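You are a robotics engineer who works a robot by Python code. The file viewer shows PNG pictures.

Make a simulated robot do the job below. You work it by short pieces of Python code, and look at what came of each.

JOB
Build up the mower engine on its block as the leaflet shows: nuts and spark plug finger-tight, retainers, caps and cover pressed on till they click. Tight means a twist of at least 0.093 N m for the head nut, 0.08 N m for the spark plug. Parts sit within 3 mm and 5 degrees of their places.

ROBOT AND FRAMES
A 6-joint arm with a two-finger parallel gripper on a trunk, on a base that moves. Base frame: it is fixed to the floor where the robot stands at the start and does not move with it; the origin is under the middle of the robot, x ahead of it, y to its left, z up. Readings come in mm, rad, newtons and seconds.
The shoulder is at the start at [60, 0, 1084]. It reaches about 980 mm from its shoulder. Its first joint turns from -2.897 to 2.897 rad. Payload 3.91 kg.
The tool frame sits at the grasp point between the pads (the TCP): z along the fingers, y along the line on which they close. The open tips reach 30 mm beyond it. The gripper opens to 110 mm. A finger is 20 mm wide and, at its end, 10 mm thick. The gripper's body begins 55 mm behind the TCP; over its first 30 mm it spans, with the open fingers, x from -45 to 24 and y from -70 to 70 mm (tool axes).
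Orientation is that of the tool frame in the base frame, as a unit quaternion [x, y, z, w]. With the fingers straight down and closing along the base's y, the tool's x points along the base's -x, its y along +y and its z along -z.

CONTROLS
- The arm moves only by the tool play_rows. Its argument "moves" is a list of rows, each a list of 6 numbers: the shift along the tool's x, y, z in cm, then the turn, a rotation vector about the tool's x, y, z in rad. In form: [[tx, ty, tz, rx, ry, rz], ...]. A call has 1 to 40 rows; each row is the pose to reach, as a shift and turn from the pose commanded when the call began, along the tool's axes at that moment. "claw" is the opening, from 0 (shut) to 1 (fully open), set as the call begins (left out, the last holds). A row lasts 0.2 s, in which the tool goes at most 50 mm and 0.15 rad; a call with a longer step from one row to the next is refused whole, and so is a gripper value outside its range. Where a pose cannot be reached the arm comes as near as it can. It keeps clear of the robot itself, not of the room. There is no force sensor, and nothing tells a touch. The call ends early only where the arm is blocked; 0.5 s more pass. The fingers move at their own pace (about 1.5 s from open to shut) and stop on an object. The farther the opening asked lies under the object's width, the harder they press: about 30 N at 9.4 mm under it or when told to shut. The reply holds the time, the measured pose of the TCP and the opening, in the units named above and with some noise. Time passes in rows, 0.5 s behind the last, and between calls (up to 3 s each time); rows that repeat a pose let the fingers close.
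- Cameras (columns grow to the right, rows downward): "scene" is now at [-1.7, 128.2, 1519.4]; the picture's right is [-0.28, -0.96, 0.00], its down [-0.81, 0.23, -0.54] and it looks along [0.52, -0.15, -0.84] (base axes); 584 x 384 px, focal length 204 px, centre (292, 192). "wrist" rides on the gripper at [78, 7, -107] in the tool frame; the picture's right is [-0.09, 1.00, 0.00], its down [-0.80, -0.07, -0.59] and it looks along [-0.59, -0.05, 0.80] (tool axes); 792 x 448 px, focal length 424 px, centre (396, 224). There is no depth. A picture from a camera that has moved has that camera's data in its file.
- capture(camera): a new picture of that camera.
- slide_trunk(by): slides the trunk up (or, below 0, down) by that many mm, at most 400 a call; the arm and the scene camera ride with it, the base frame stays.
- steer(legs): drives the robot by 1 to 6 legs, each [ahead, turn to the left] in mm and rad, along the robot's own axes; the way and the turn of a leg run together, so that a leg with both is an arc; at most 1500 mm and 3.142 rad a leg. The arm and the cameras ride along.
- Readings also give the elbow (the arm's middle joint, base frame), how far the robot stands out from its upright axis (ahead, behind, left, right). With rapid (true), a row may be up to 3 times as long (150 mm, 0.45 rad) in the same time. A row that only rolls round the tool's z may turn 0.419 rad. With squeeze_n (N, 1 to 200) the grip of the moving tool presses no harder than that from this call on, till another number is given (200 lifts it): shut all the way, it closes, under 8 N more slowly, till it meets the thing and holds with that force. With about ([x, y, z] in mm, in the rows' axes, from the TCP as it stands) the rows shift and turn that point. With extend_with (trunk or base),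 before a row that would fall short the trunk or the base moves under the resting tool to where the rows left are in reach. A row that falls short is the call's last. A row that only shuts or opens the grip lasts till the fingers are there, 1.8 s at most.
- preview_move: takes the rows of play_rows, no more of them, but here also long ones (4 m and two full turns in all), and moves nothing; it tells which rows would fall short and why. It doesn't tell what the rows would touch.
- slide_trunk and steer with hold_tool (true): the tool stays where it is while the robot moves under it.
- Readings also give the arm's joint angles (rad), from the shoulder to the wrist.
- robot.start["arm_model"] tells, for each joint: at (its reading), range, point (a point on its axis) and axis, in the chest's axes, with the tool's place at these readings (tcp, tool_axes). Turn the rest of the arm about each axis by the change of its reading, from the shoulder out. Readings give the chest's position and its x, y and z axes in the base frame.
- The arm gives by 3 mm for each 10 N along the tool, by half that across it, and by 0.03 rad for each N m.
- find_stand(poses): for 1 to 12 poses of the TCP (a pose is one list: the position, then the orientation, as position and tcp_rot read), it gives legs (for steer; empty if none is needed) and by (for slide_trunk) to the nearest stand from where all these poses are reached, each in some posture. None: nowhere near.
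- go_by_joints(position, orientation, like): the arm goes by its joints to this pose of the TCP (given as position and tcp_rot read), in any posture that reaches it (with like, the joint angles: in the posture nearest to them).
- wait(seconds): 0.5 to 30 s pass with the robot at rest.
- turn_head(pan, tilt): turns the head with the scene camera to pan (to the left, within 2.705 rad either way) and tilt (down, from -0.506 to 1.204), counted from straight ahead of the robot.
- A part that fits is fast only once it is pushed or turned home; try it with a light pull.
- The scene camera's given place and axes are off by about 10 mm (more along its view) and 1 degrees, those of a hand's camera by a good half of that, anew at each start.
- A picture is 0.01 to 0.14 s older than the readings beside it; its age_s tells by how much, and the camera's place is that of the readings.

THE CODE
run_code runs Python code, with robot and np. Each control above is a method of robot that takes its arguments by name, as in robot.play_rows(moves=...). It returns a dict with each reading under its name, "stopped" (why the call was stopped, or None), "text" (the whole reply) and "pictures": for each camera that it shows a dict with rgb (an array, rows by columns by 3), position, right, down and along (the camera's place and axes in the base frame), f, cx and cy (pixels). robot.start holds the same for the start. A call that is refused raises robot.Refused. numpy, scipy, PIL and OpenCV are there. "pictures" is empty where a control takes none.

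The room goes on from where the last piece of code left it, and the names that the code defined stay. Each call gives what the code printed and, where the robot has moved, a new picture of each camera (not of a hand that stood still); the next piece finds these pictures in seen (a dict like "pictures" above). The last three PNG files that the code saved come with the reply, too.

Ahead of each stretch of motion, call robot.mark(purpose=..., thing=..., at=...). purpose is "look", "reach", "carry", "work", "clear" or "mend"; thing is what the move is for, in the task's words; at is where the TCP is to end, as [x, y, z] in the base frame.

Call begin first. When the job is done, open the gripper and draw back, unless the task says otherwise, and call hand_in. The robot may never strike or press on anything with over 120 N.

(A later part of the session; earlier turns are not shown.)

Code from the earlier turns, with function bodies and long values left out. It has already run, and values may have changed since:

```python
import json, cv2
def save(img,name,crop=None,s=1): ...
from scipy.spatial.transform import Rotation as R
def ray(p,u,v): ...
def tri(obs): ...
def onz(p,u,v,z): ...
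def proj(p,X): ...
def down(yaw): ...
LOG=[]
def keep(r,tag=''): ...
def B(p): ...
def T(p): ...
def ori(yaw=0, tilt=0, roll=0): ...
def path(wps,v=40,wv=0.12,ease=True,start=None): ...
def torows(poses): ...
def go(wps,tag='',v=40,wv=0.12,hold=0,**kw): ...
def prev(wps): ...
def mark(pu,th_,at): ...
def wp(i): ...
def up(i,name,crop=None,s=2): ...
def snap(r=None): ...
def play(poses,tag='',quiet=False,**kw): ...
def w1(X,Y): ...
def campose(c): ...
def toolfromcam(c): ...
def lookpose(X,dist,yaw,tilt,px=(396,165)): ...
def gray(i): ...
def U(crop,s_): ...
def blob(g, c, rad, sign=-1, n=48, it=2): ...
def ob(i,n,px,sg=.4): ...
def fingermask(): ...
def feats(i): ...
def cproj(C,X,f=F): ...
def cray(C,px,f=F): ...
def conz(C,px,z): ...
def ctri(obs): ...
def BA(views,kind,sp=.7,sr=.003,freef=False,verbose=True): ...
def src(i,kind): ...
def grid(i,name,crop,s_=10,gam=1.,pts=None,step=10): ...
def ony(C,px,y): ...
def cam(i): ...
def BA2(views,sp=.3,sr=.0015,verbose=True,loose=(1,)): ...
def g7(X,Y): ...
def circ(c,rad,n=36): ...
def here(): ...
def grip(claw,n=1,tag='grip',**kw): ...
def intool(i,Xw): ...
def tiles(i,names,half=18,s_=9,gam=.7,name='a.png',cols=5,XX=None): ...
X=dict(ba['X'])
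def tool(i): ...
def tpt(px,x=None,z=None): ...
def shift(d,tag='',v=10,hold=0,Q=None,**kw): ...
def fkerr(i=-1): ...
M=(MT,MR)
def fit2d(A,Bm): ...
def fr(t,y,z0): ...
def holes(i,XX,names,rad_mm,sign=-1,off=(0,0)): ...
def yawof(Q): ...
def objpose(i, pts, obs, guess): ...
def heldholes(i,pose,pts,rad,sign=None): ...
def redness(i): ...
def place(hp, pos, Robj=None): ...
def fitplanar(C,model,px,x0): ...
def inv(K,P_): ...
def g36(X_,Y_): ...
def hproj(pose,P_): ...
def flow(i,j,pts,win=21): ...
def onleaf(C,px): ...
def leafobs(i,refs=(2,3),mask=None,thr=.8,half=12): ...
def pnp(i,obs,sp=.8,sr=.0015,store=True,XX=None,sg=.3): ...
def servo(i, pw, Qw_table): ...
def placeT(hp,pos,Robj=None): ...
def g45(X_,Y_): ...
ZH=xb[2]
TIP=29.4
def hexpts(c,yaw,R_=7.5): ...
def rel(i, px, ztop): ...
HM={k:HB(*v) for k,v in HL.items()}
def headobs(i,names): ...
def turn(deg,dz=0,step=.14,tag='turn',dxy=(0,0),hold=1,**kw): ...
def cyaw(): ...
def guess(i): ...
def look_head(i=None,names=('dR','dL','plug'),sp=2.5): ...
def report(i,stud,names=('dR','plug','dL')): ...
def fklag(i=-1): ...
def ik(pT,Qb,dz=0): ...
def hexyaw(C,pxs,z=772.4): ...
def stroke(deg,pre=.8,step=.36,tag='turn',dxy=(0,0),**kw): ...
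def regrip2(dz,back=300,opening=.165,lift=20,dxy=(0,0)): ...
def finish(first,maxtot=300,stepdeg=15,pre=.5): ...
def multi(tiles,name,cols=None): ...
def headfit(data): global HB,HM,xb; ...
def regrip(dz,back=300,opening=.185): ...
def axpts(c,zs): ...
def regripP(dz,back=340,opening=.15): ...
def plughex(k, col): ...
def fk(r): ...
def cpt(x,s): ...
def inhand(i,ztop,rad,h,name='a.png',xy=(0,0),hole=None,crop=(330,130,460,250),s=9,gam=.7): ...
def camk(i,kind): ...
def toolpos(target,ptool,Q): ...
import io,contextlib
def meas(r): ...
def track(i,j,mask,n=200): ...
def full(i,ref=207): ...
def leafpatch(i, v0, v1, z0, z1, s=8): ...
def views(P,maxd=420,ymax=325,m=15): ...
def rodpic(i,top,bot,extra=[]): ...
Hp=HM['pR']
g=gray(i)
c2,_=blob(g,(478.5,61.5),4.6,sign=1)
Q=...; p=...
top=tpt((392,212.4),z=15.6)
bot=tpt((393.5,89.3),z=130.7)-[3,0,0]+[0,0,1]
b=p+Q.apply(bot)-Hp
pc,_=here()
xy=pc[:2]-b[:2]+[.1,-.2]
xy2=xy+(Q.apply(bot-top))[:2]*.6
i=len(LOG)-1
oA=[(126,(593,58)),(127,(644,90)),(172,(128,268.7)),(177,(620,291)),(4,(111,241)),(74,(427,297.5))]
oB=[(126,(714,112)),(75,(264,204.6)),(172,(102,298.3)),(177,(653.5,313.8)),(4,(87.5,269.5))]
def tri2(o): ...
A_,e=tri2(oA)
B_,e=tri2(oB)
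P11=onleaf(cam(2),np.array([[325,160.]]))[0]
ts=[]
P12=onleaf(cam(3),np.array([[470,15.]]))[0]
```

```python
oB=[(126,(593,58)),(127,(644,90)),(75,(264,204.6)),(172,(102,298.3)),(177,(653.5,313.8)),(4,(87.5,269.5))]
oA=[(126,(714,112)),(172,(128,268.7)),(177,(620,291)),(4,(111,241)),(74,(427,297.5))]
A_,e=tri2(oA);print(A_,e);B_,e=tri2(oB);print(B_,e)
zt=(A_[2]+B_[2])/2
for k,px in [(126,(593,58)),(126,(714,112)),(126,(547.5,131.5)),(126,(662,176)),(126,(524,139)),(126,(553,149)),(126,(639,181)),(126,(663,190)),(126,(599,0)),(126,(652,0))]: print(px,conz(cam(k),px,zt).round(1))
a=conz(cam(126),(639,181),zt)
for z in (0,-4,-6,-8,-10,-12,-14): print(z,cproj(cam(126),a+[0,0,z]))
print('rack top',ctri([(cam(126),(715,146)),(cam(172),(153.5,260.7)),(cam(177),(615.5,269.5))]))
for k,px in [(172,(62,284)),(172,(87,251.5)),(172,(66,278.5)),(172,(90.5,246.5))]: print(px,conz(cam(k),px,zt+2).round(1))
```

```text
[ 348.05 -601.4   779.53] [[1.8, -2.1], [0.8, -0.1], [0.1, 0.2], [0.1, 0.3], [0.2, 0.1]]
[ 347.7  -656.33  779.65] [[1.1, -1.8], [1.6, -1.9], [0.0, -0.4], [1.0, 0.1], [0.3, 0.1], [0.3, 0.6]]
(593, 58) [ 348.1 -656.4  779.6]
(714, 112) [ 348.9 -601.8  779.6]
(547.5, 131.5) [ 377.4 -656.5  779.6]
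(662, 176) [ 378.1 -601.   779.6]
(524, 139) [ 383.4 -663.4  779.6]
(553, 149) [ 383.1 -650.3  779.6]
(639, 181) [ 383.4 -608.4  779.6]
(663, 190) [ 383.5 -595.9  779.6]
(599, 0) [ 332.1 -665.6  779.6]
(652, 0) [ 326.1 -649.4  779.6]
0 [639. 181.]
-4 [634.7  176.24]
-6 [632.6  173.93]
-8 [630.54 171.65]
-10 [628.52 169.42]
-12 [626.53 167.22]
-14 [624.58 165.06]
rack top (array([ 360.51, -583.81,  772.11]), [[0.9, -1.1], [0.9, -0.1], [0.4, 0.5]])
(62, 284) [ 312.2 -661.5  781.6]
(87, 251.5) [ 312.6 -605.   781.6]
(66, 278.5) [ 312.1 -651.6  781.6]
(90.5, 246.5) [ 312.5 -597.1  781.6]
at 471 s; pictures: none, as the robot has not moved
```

```python
X['rkA']=np.array([348.3,-601.5,779.4]);X['rkB']=np.array([347.8,-656.4,779.4])
pc,_=here()
mark('clear','pushrod',[pc[0],pc[1],1018])
r=grip(.15,quiet=True)
r=go([([pc[0],pc[1],1018],ori(0))],'rise',v=20,quiet=True)
k=len(LOG)-1;guess(k)
t=X['rkA']+[0,0,TIP+14]
W=[([470,-380,1020],ori(0)),([420,-490,985],ori(0)),([358,-590,900],ori(0)),(t+[0,0,30],ori(0)),(t,ori(0))]
prev(W)
mark('reach','rocker',X['rkA']+[0,0,TIP-5.6])
r=go(W,'pre rkA',v=45,claw=.24)
i=len(LOG)-1;print(i,fkerr(i))
def rkpts(c,yaw=0,Q=None):
    a=np.array([[x,y,0] for x in np.linspace(-35.5,35.5,15) for y in (-6.5,6.5)],float)
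    return np.r_[np.asarray(c)+(Q or R.from_euler('z',yaw,degrees=True)).apply(a),circ(c,3.5,16)]
multi([grid(k,None,(350,70,520,190),5.5,.8,pts=[cproj(cam(k),np.r_[circ(HM['pL']+[0,0,35.5],2,12),circ(HM['pR']+[0,0,35.5],2,12)])]),
grid(i,None,(340,70,450,260),6,.8,pts=[cproj(cam(i),rkpts(X['rkA']))])],'a.png',2)
```

```text
every row is in reach
[251] pre rkA t=475.2 T=[ 349.55 -604.63  822.2 ] err=[ 1.25 -3.13 -0.6 ] rerr=[-0.23 -1.99 -0.5 ] w=26.2 q=[0.789, 0.417, 0.0, 2.143, 0.0, 0.581, -0.812] stop=None
251 (array([ 0.29, -1.27,  0.22]), array([-0.5 , -0.36, -0.22]))
at 475 s; pictures: scene, wrist, a.png
```

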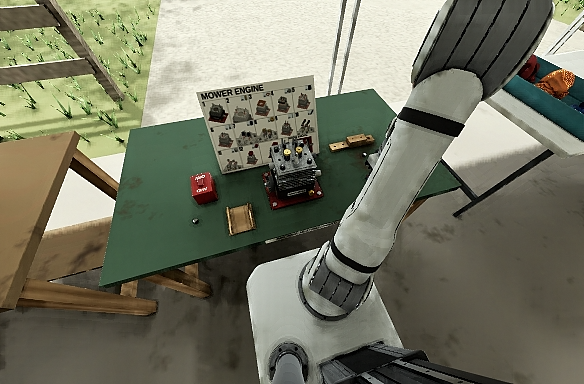

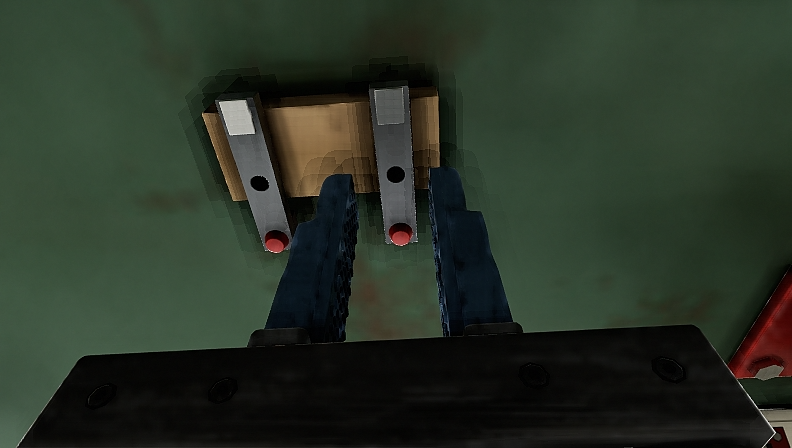

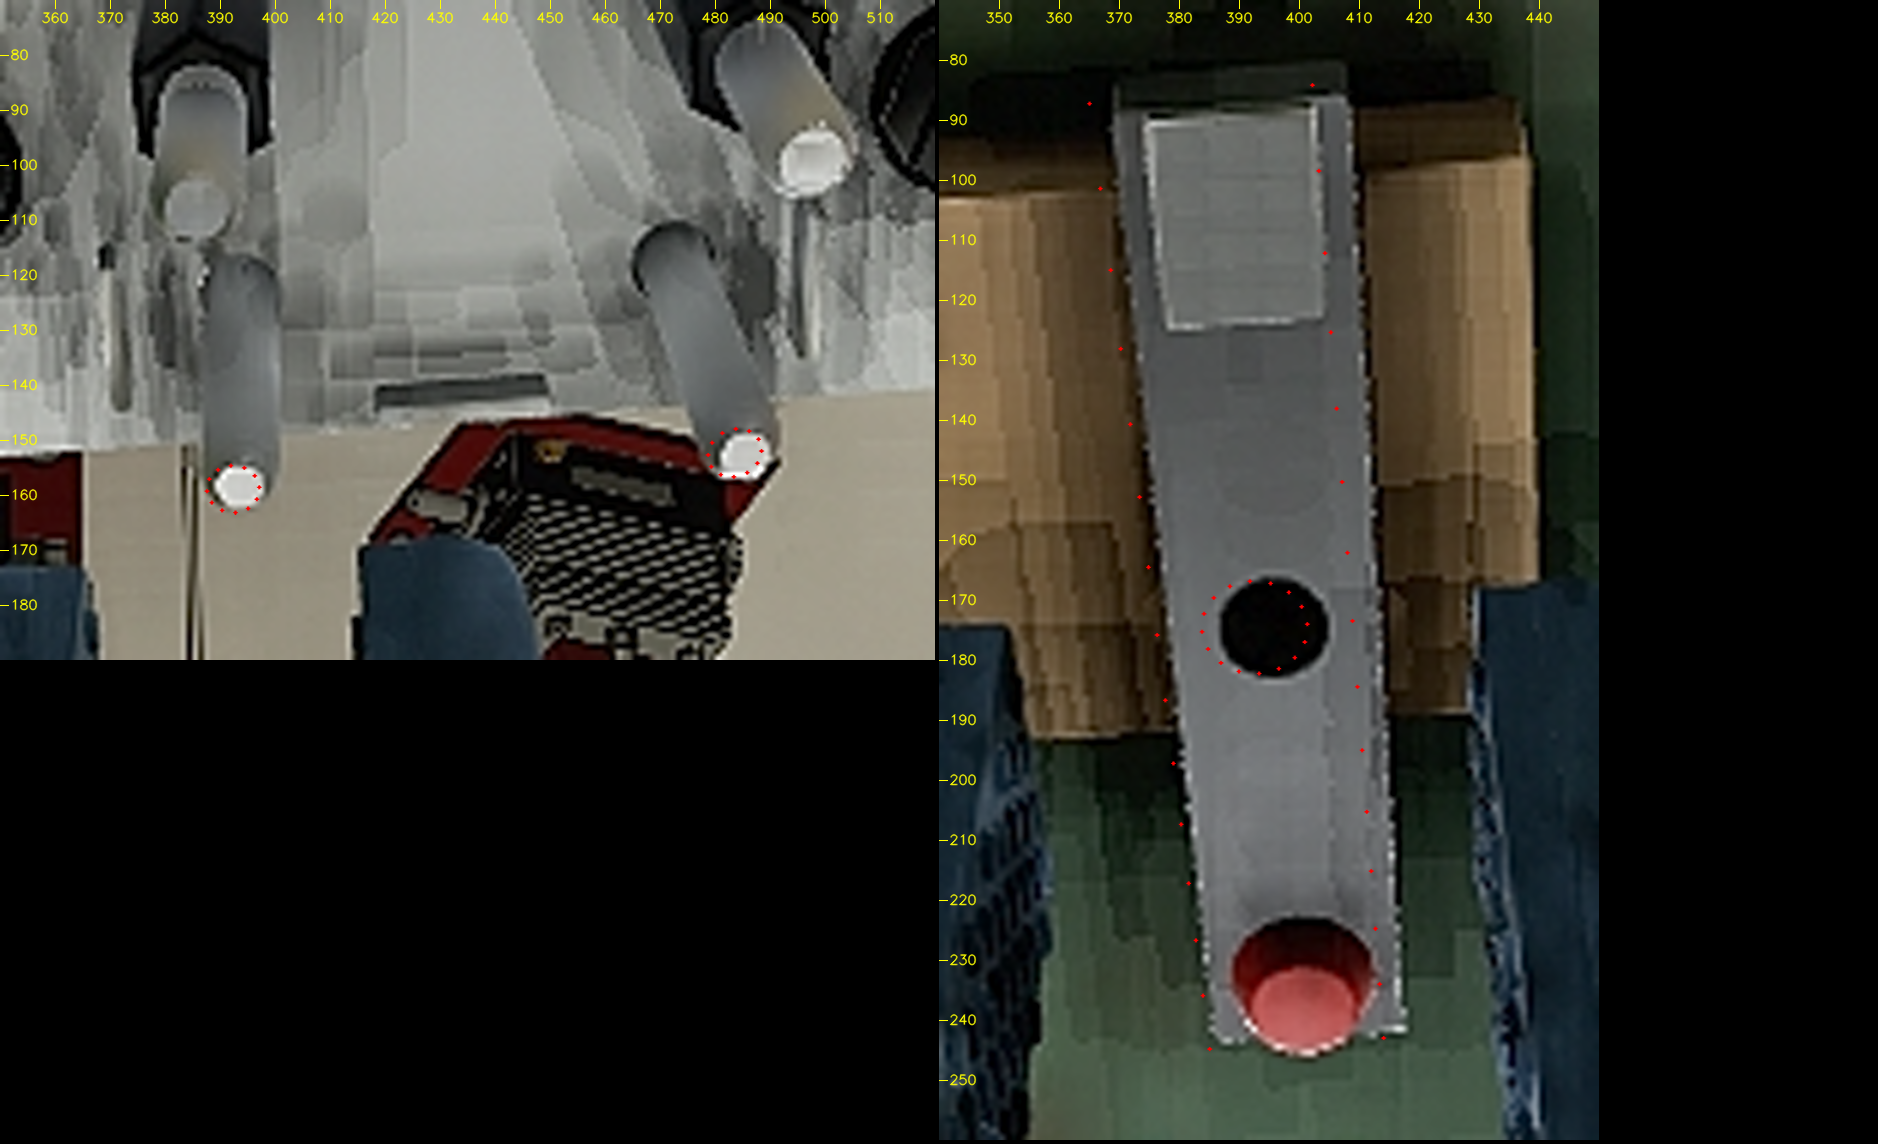

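```python
c,_=blob(gray(251),(395.7,174.5),8.5);hA=rel(251,c,779.4);print(hA,_)
cs=np.array([rel(251,px,779.4) for px in [(368.7,88.5),(385.3,243.7),(408.7,86),(418,242)]]);print(cs)
d=cs[1]+cs[3]-cs[0]-cs[2];yaw=np.degrees(np.arctan2(d[1],d[0]));print('yaw',yaw,'L',np.linalg.norm(d)/2,'W',np.linalg.norm(cs[2]-cs[0]))
print('rack corner',[rel(251,(440,167.5),z).round(1) for z in (772.3,)],'depth',[cproj(cam(251),cs[2]-[0,0,z]).round(1) for z in (6,7,8)])
cB,_=blob(gray(251),(259.6,183.3),8.5);print('B',rel(251,cB,779.4))
r=go([([hA[0],hA[1],779.4+TIP-5.5],ori(yaw))],'down rkA',v=12)
print(fkerr())
r=grip(0,squeeze_n=200)
i=len(LOG)-1;print(i,fkerr(i))
grid(i,'a.png',(330,90,450,290),6,.6,pts=[cproj(M,rkpts([0,0,TIP-5.5]))]);
```

```text
[ 348.4  -600.23  779.4 ] (16.736658096313477, 18.262989044189453)
[[ 313.33 -606.8   779.4 ]
 [ 383.15 -607.86  779.4 ]
 [ 313.61 -592.81  779.4 ]
 [ 383.36 -593.25  779.4 ]]
yaw -0.6138685945491972 L 69.78905887669778 W 13.994565413846194
rack corner [array([ 350.6, -582.2,  772.3])] depth [array([408.3,  80.5]), array([408.3,  79.6]), array([408.2,  78.8])]
B [ 348.   -655.32  779.4 ]
[252] down rkA t=476.1 T=[ 349.41 -601.21  802.2 ] err=[ 1.01 -0.98 -1.1 ] rerr=[0.   0.   0.28] w=26.2 q=[0.785, 0.456, 0.0, 2.154, 0.0, 0.531, -0.799] stop=None
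(array([ 0.64, -0.48,  0.49]), array([-0.52, -0.56,  1.49]))
[253] grip t=476.8 T=[ 349.53 -601.13  802.1 ] err=[ 1.13 -0.9  -1.2 ] rerr=[-2.22 -1.75  0.28] w=13.1 q=[0.785, 0.456, 0.0, 2.155, 0.0, 0.531, -0.799] stop=None
253 (array([ 0.28, -0.12,  0.23]), array([0.22, 0.23, 1.49]))
at 477 s; pictures: scene, wrist, a.png
```

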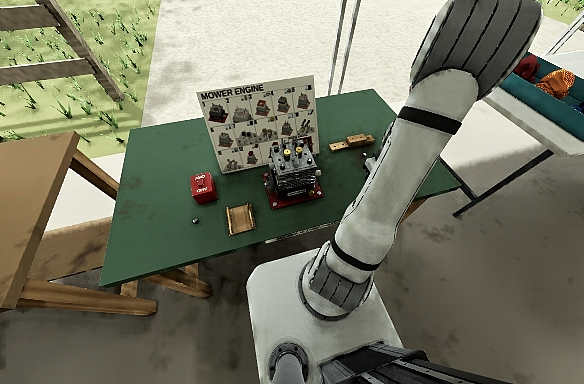

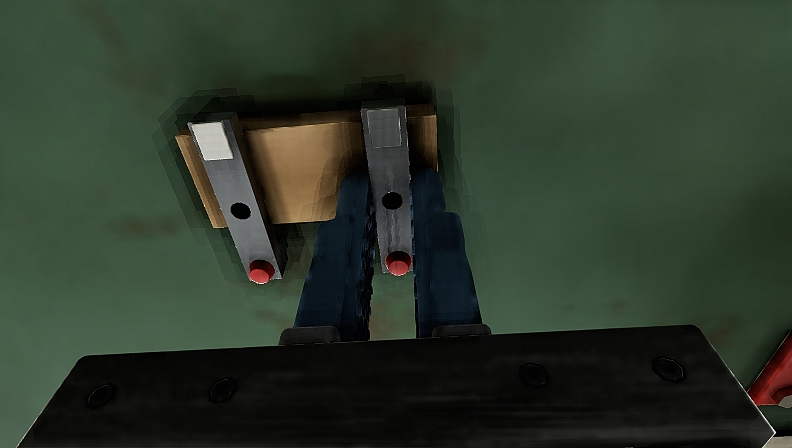

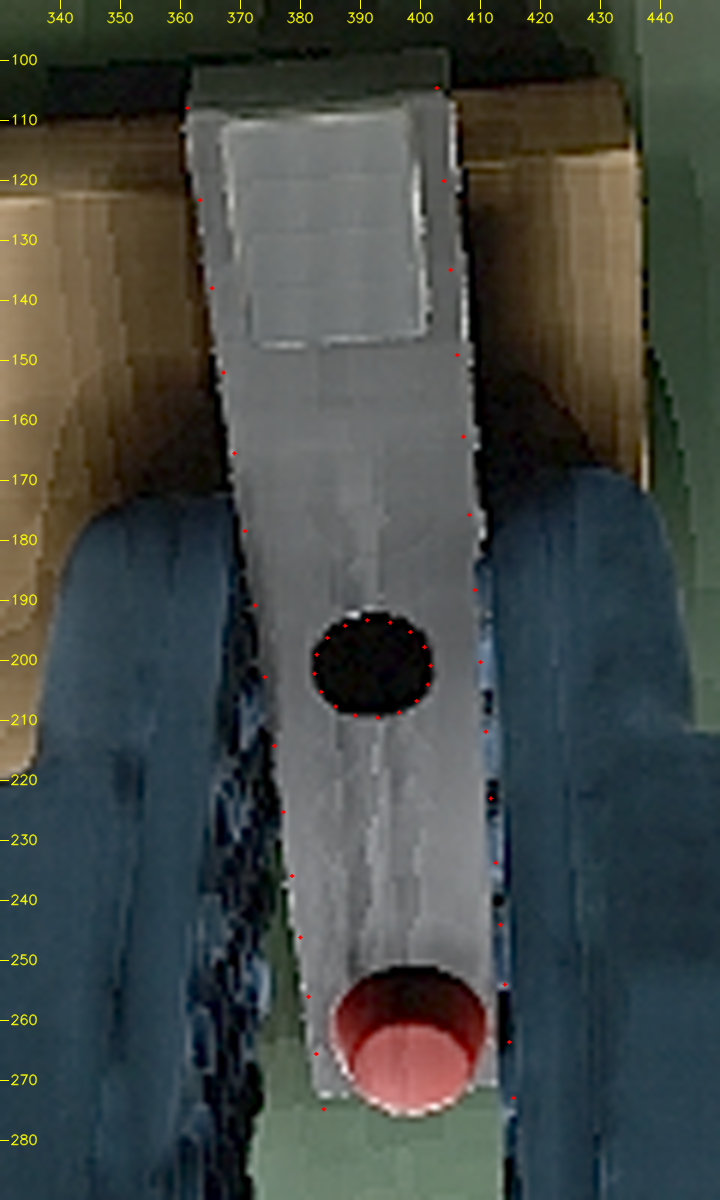

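```python
c,_=blob(gray(253),(392.2,200.6),9.3);KZ=23.9;kt=tpt(c,z=KZ);print(kt)
cs=np.array([tpt(px,z=KZ) for px in [(360.6,108.5),(382.7,272.7),(405.3,105.7),(414.5,271)]]);d=cs[1]+cs[3]-cs[0]-cs[2];print(cs,np.degrees(np.arctan2(d[1],-d[0])))
Pt=HM['postL']
t=toolpos(Pt+[0,0,4],kt+[0,0,7],ori(0));print(t)
mark('carry','rocker',t-[0,0,23])
p,_=here()
r=go([([p[0],p[1],835],ori(yaw)),([358,-590,900],ori(0)),([410,-480,1005],ori(0)),([450,-370,1034],ori(0)),([t[0],t[1]-10,1032],ori(0)),(t+[0,0,7],ori(0)),(t,ori(0))],'rkA above',v=42)
i=len(LOG)-1;print(fkerr(i));guess(i)
grid(i,'a.png',(240,60,520,300),5,.7,pts=[cproj(M,rkpts(kt)),np.r_[cproj(cam(i),circ(HM['dL'],4.1,16)),cproj(cam(i),circ(HM['dR'],4.1,16))],cproj(cam(i),np.array([HM['postL'],HM['postR'],HM['stemR'],HM['stemL']]))]);
```

```text
[ 0.28  0.09 23.9 ]
[[ 35.36  -6.73  23.9 ]
 [-34.25  -6.9   23.9 ]
 [ 35.11   7.24  23.9 ]
 [-34.37   6.11  23.9 ]] -0.5363485096738165
[ 456.23 -282.83 1016.7 ]
[254] rkA above t=479.8 T=[ 457.76 -283.95 1016.8 ] err=[ 1.53 -1.12  0.1 ] rerr=[-2.21 -1.76 -0.5 ] w=13.1 q=[-0.04, 0.059, 0.0, 2.002, -0.002, 1.08, 0.019] stop=None
(array([ 1.11, -0.25,  0.51]), array([-1.82, -0.61, -1.33]))
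at 480 s; pictures: scene, wrist, a.png
```

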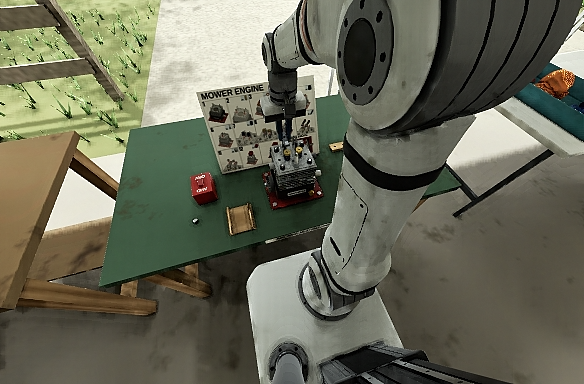

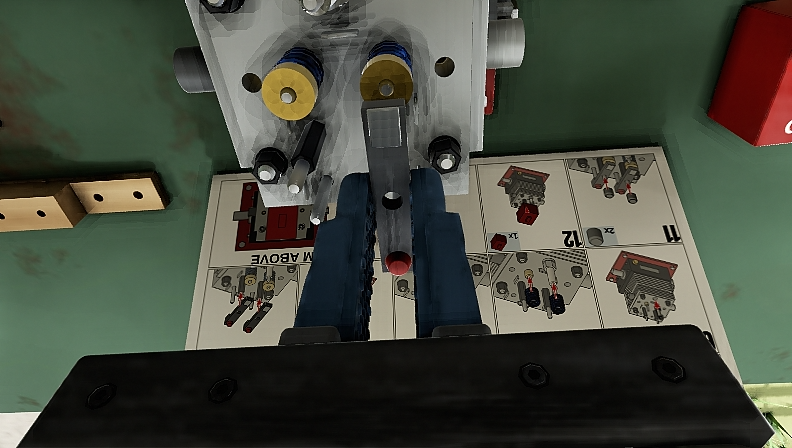

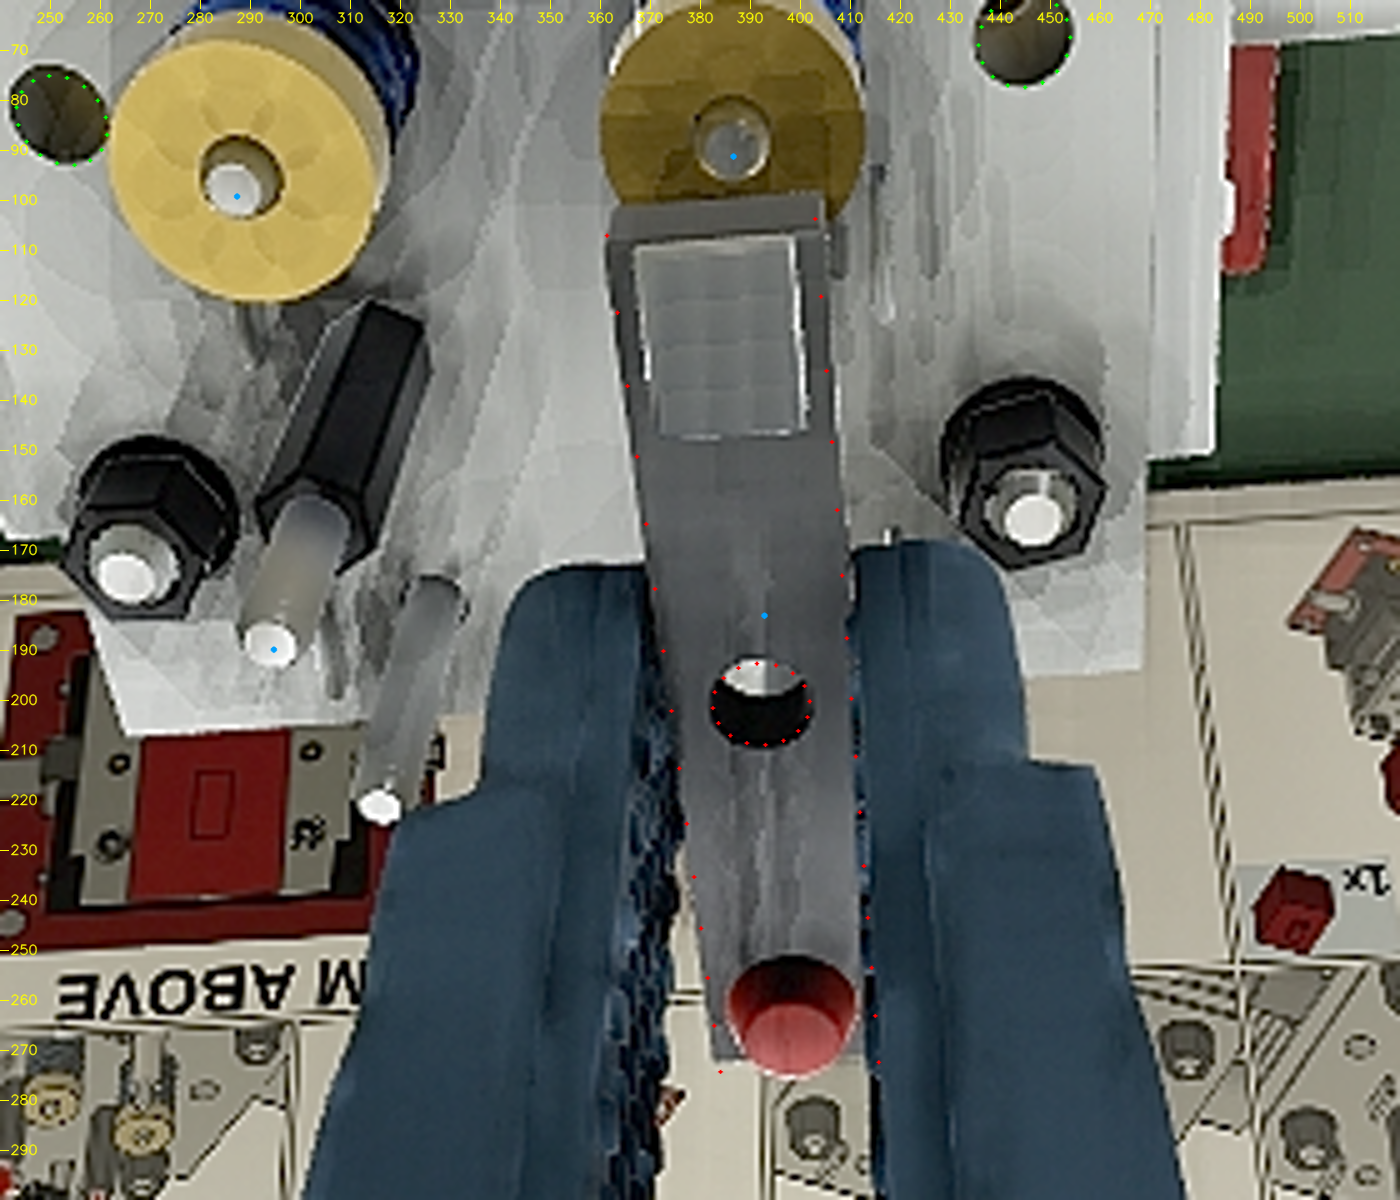

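```python
i=254;g=gray(i)
obs=headobs(i,('dL','dR'))+[(HM['postR'],blob(g,(293.8,189.3),4.8,sign=1)[0],.3),(HM['stemR'],blob(g,(286.2,98),5.3,sign=1)[0],.4)]
p,Q=pnp(i,obs,sp=1.2)
f_=tpt((383,107),z=KZ);b_=tpt((398.2,261.6),z=KZ);print(f_,b_)
d=Q.apply(b_-f_);ry=np.degrees(np.arctan2(d[1],d[0]));print('rocker yaw',ry)
b=p+Q.apply(kt+[0,0,7])-Pt;print(b)
pc,_=here();xy=pc[:2]-b[:2];yw=-.1-ry
r=go([([*xy,pc[2]-2.5],ori(yw)),([*xy,pc[2]-b[2]-12],ori(yw))],'rkA on stud',v=4)
i=len(LOG)-1;print(fkerr(i));guess(i)
grid(i,'a.png',(240,60,520,300),5,.7,pts=[cproj(M,rkpts(kt)),np.r_[cproj(cam(i),circ(HM['dL'],4.1,16)),cproj(cam(i),circ(HM['dR'],4.1,16))],cproj(cam(i),np.array([HM['postL'],HM['postR'],HM['stemR'],HM['stemL']]))]);
```

```text
pnp[254] p=[ 457.35 -282.83 1017.07] d=[ 1.12  0.    0.37 -0.31 -0.35  0.45] n=4 med=0.08 res=[ 0.1 -0.  -0.1  0.1  0.1 -0.2 -0.1  0.1]
[35.27  0.29 23.9 ] [-28.77  -0.1   23.9 ]
rocker yaw -0.4011397972083356
[ 1.15 -0.06  4.37]
[255] rkA on stud t=481.3 T=[ 456.12 -283.47  999.2 ] err=[ 1.04 -0.7  -1.14] rerr=[-2.21 -1.77  4.41] w=13.1 q=[-0.04, 0.072, 0.0, 2.035, -0.002, 1.033, 0.01] stop=None
(array([ 0.77, -0.34,  0.38]), array([-1.71, -1.61,  2.5 ]))
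at 481 s; pictures: scene, wrist, a.png
```

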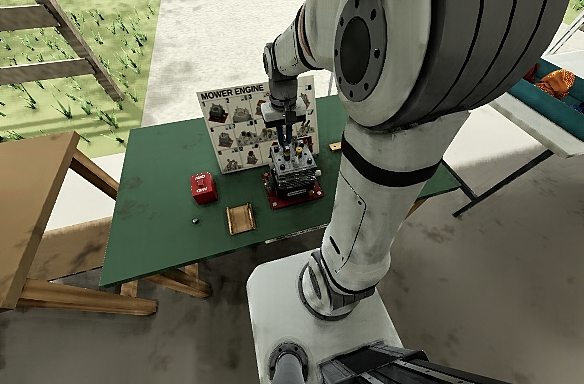

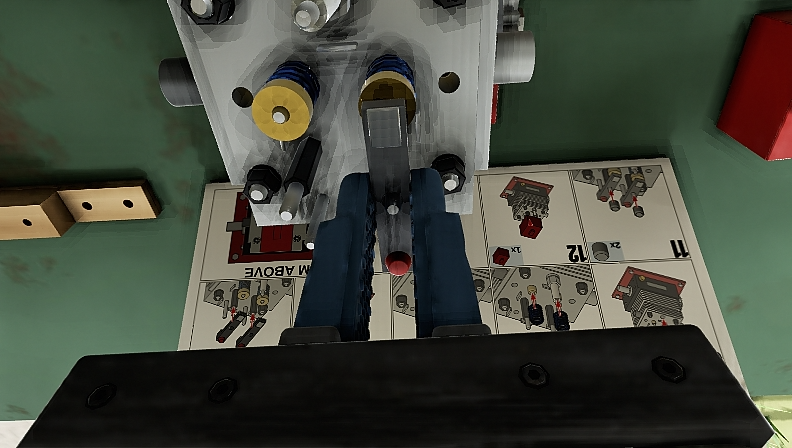

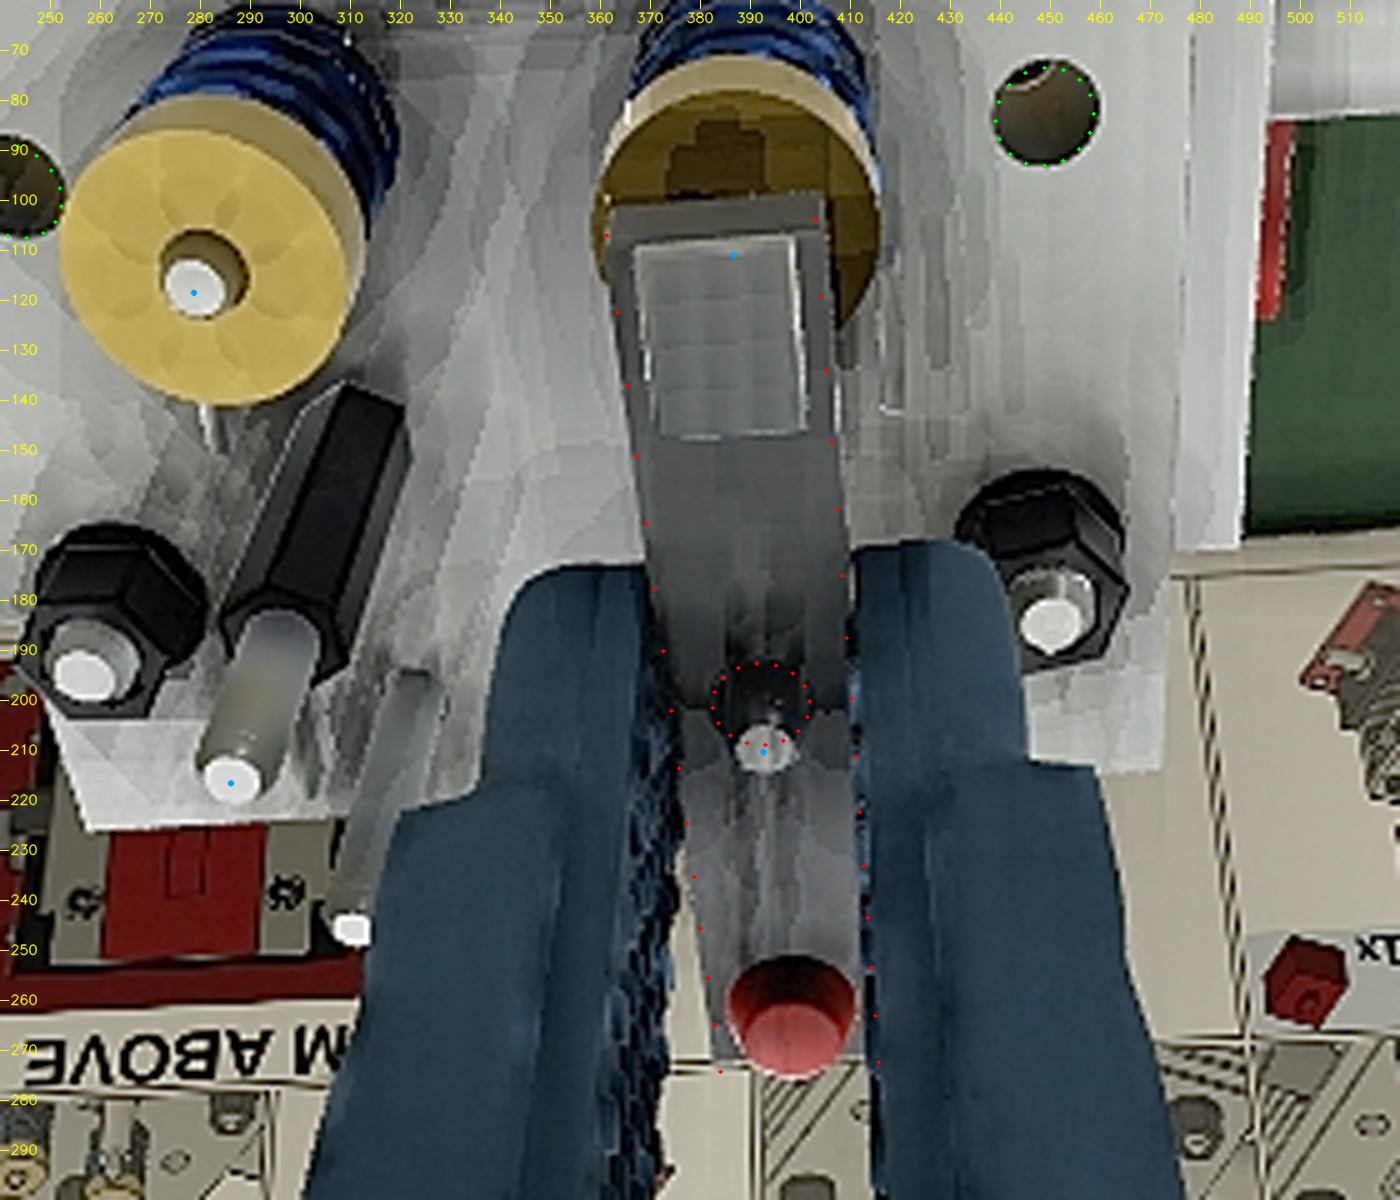

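```python
r=go([([*xy,ZH+30.9+34.8],ori(yw))],'rkA home',v=3)
i=len(LOG)-1;print(fkerr(i));guess(i);g=gray(i)
obs=headobs(i,('dL','dR'))+[(HM['postR'],blob(g,cproj(cam(i),HM['postR']),5,sign=1)[0],.3)]
p,Q=pnp(i,obs,sp=2)
print('bottom',p+Q.apply(kt+[0,0,7])-[Pt[0],Pt[1],ZH],'dz',p[2]-here()[0][2])
grid(i,'a.png',(240,60,520,300),5,.7,pts=[cproj(M,rkpts(kt)),np.r_[cproj(cam(i),circ(HM['dL'],4.1,16)),cproj(cam(i),circ(HM['dR'],4.1,16))],cproj(cam(i),np.array([HM['postL'],HM['postR'],HM['stemR'],HM['stemL']]))]);
```

```text
[256] rkA home t=482.5 T=[ 456.   -283.55  993.4 ] err=[ 0.92 -0.78  0.7 ] rerr=[-2.43 -3.75  4.41] w=13.1 q=[-0.04, 0.077, 0.0, 2.047, -0.003, 1.012, 0.01] stop=None
(array([ 0.87, -0.51,  1.92]), array([-2.37, -5.54,  3.06]))
pnp[256] p=[ 455.51 -283.18  994.16] d=[ 0.43 -0.41  1.45 -0.48 -0.37 -0.09] n=3 med=0.13 res=[ 0.1  0.1 -0.2  0.1  0.1 -0.3]
bottom [-0.54 -0.44 36.25] dz 1.4520221497560897
at 483 s; pictures: scene, wrist, a.png
```

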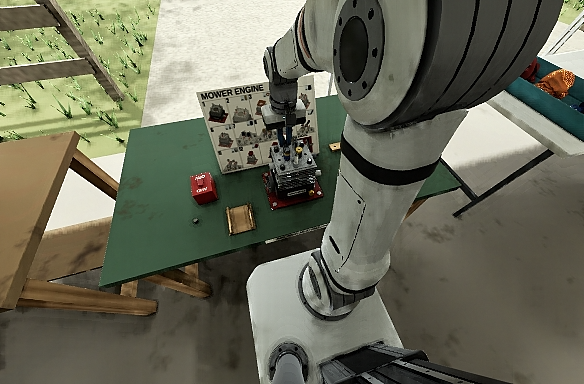

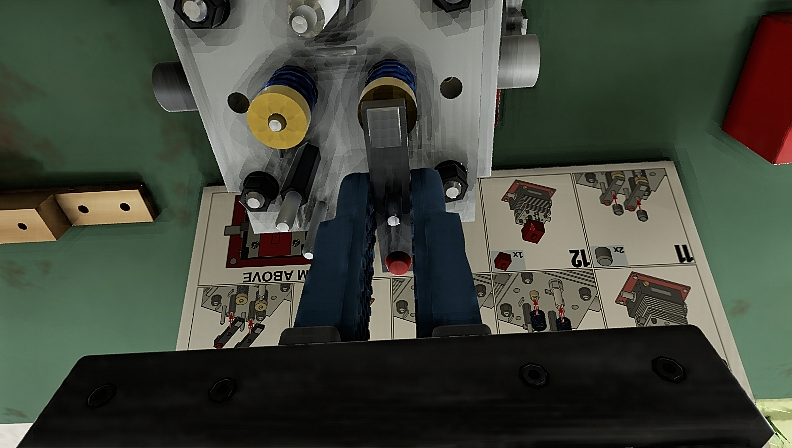

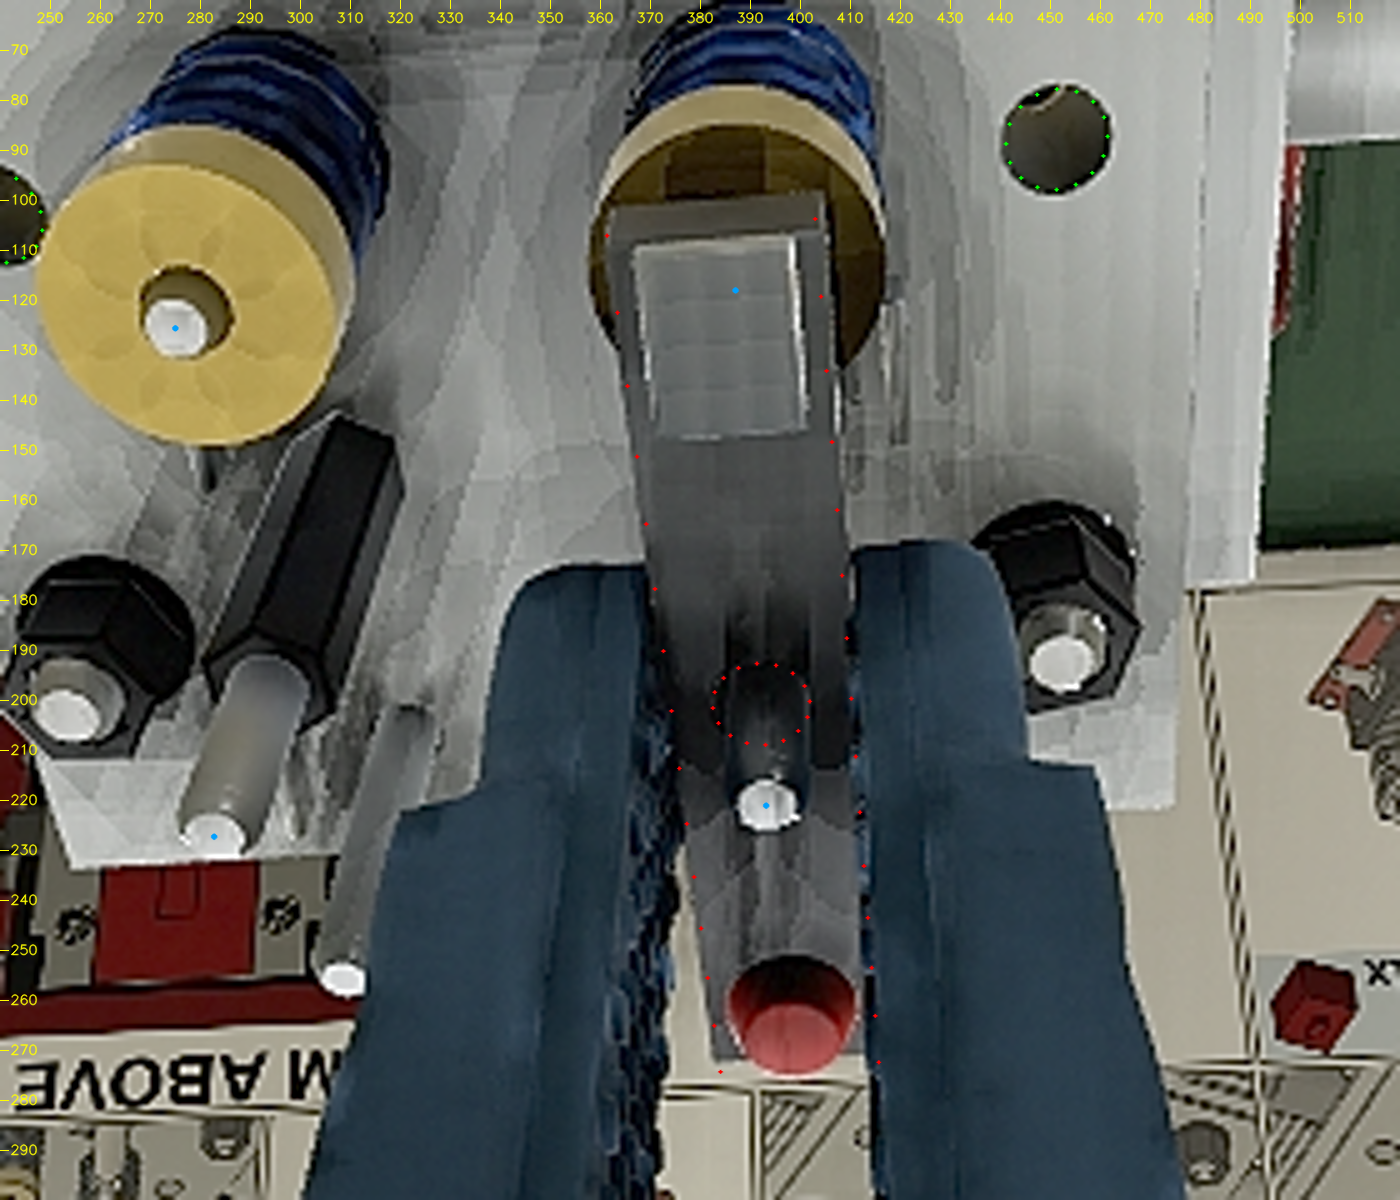

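```python
pc,_=here()
mark('clear','rocker',[pc[0],pc[1],1022])
r=grip(.2,quiet=True)
r=go([([pc[0],pc[1],1022],ori(yw))],'rise',v=16,quiet=True)
k=len(LOG)-1;guess(k)
with contextlib.redirect_stdout(io.StringIO()): look_head(k,sp=1.2,names=('dL',))
X['rkB']=np.array([348,-655.3,779.4])
t=X['rkB']+[0,0,TIP+14]
W=[([450,-370,1026],ori(0)),([410,-510,985],ori(0)),([356,-642,900],ori(0)),(t+[0,0,30],ori(0)),(t,ori(0))]
mark('reach','rocker',X['rkB']+[0,0,TIP-5.6])
r=go(W,'pre rkB',v=45,claw=.24)
i=len(LOG)-1;print(i,fkerr(i))
multi([grid(k,None,(300,50,470,260),5.5,.8,pts=[cproj(cam(k),rkpts([Pt[0],Pt[1],ZH+43.2]))]),
grid(i,None,(340,70,450,260),6,.8,pts=[cproj(cam(i),rkpts(X['rkB']))])],'a.png',2)
```

```text
[259] pre rkB t=487.1 T=[ 349.   -658.59  821.4 ] err=[ 1.   -3.29 -1.4 ] rerr=[ 0.45  3.97 -0.5 ] w=26.3 q=[0.866, 0.489, 0.0, 2.012, -0.005, 0.644, -0.885] stop=None
259 (array([ 0.64, -1.2 , -0.48]), array([ 0.68,  4.53, -0.23]))
at 487 s; pictures: scene, wrist, a.png
```

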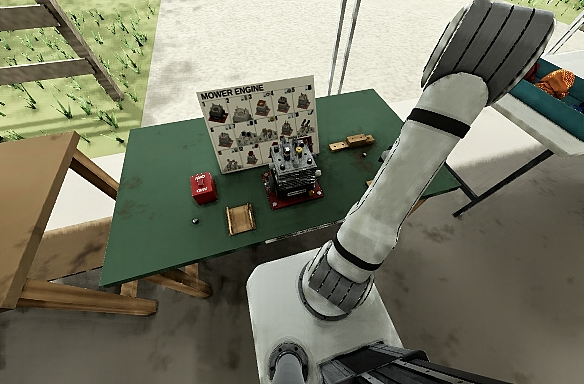

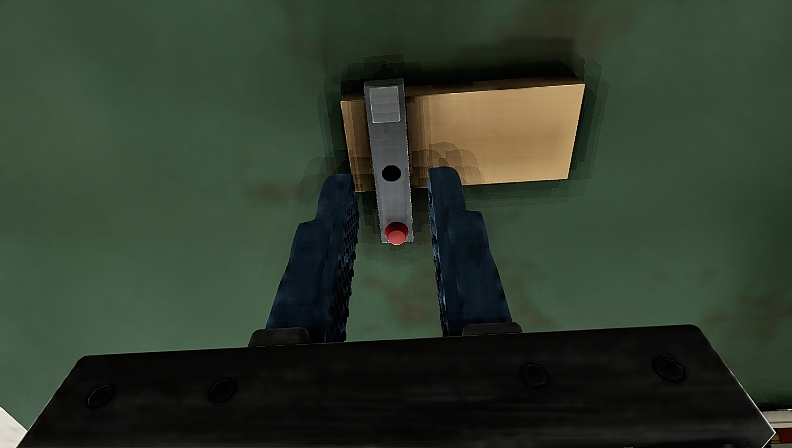

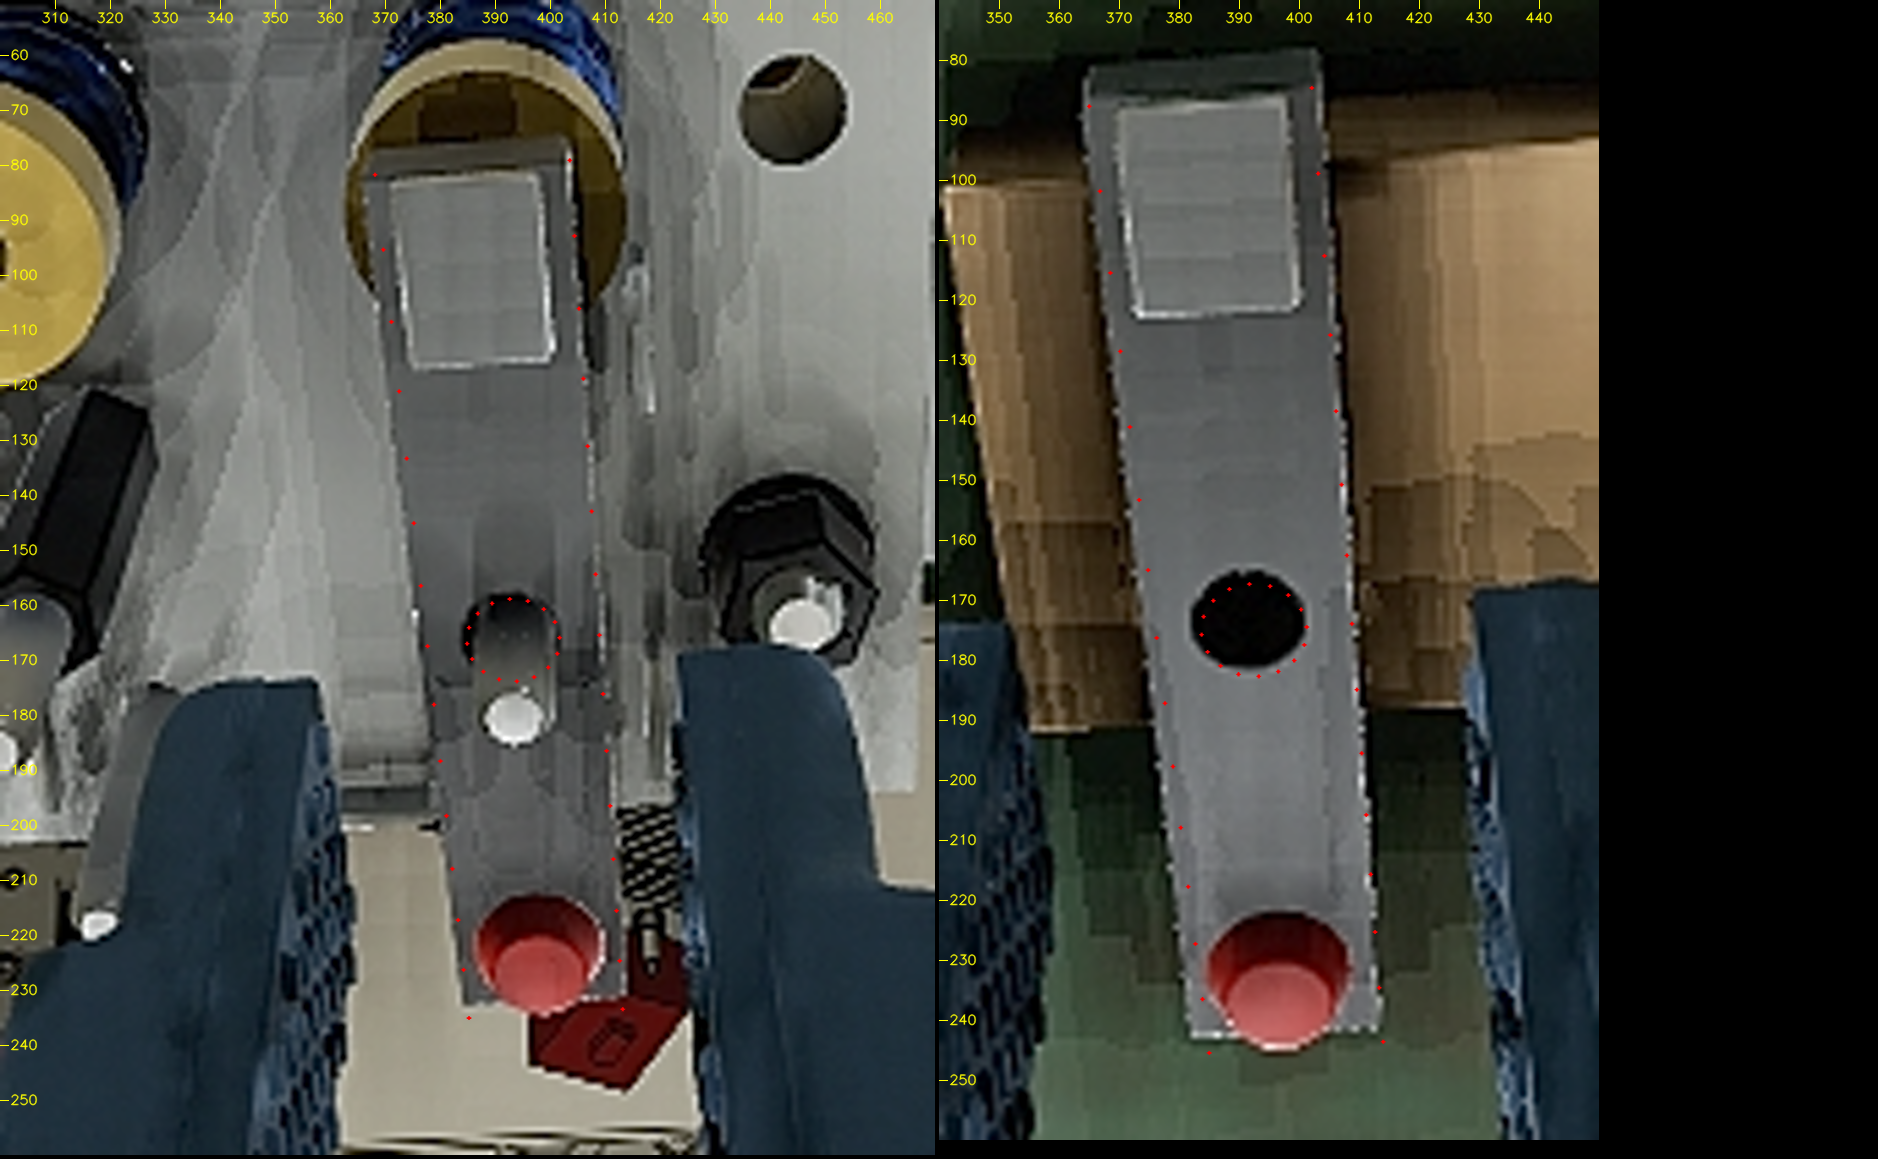

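```python
c,_=blob(gray(259),(391.7,173.2),8.5);hB=rel(259,c,779.4+.4);print(hB,_)
cs=np.array([rel(259,px,779.4) for px in [(364,86.5),(381.6,242.8),(403.8,83.8),(413.8,241.6)]])
d=cs[1]+cs[3]-cs[0]-cs[2];yaw=np.degrees(np.arctan2(d[1],d[0]));print('yaw',yaw)
r=go([([hB[0],hB[1],779.4+TIP-5.3],ori(yaw))],'down rkB',v=12,quiet=True)
print(fkerr())
r=grip(0,squeeze_n=200)
i=len(LOG)-1;print(i,fkerr(i))
c,_=blob(gray(i),(392.2,200.6),9.3);KZ=23.9;kt=tpt(c,z=KZ);print(kt,_)
assert 11<r['width']<15 and np.abs(kt[:2]).max()<1.5
Pt=HM['postR']
t=toolpos(Pt+[0,0,4],kt+[0,0,7],ori(0))-[.6,0,0];print(t)
mark('carry','rocker',t-[0,0,23])
p,_=here()
r=go([([p[0],p[1],835],ori(yaw)),([358,-642,900],ori(0)),([410,-510,1005],ori(0)),([448,-400,1032],ori(0)),([t[0],t[1]-10,1032],ori(0)),(t+[0,0,7],ori(.3)),(t,ori(.3))],'rkB above',v=42)
i=len(LOG)-1;print(fkerr(i));guess(i)
grid(i,'a.png',(290,50,570,290),5,.7,pts=[cproj(M,rkpts(kt)),np.r_[cproj(cam(i),circ(HM['dL'],4.1,16)),cproj(cam(i),circ(HM['dR'],4.1,16))],cproj(cam(i),np.array([HM['postL'],HM['postR'],HM['stemR'],HM['stemL']]))]);
```

```text
[ 346.95 -655.61  779.8 ] (16.392005920410156, 19.194364547729492)
yaw -0.6988278560153065
(array([0.03, 0.5 , 0.1 ]), array([1.57, 4.92, 2.11]))
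[261] grip t=488.7 T=[ 347.78 -657.18  802.8 ] err=[ 0.83 -1.56 -0.7 ] rerr=[0.48 3.97 1.76] w=12.8 q=[0.867, 0.522, 0.0, 2.025, -0.005, 0.599, -0.876] stop=None
261 (array([0.03, 0.5 , 0.1 ]), array([1.57, 4.92, 2.11]))
[-0.47  0.1  23.9 ] (17.48444938659668, 21.130897521972656)
[ 454.81 -320.84 1016.7 ]
[262] rkB above t=492.0 T=[ 456.28 -321.89 1015.7 ] err=[ 1.48 -1.05 -1.  ] rerr=[ 4.19  1.54 -5.74] w=12.8 q=[0.056, 0.056, 0.0, 2.005, 0.002, 1.082, -0.079] stop=None
(array([-0.27, -0.3 ,  0.79]), array([ 1.81,  1.08, -6.45]))
at 492 s; pictures: scene, wrist, a.png
```

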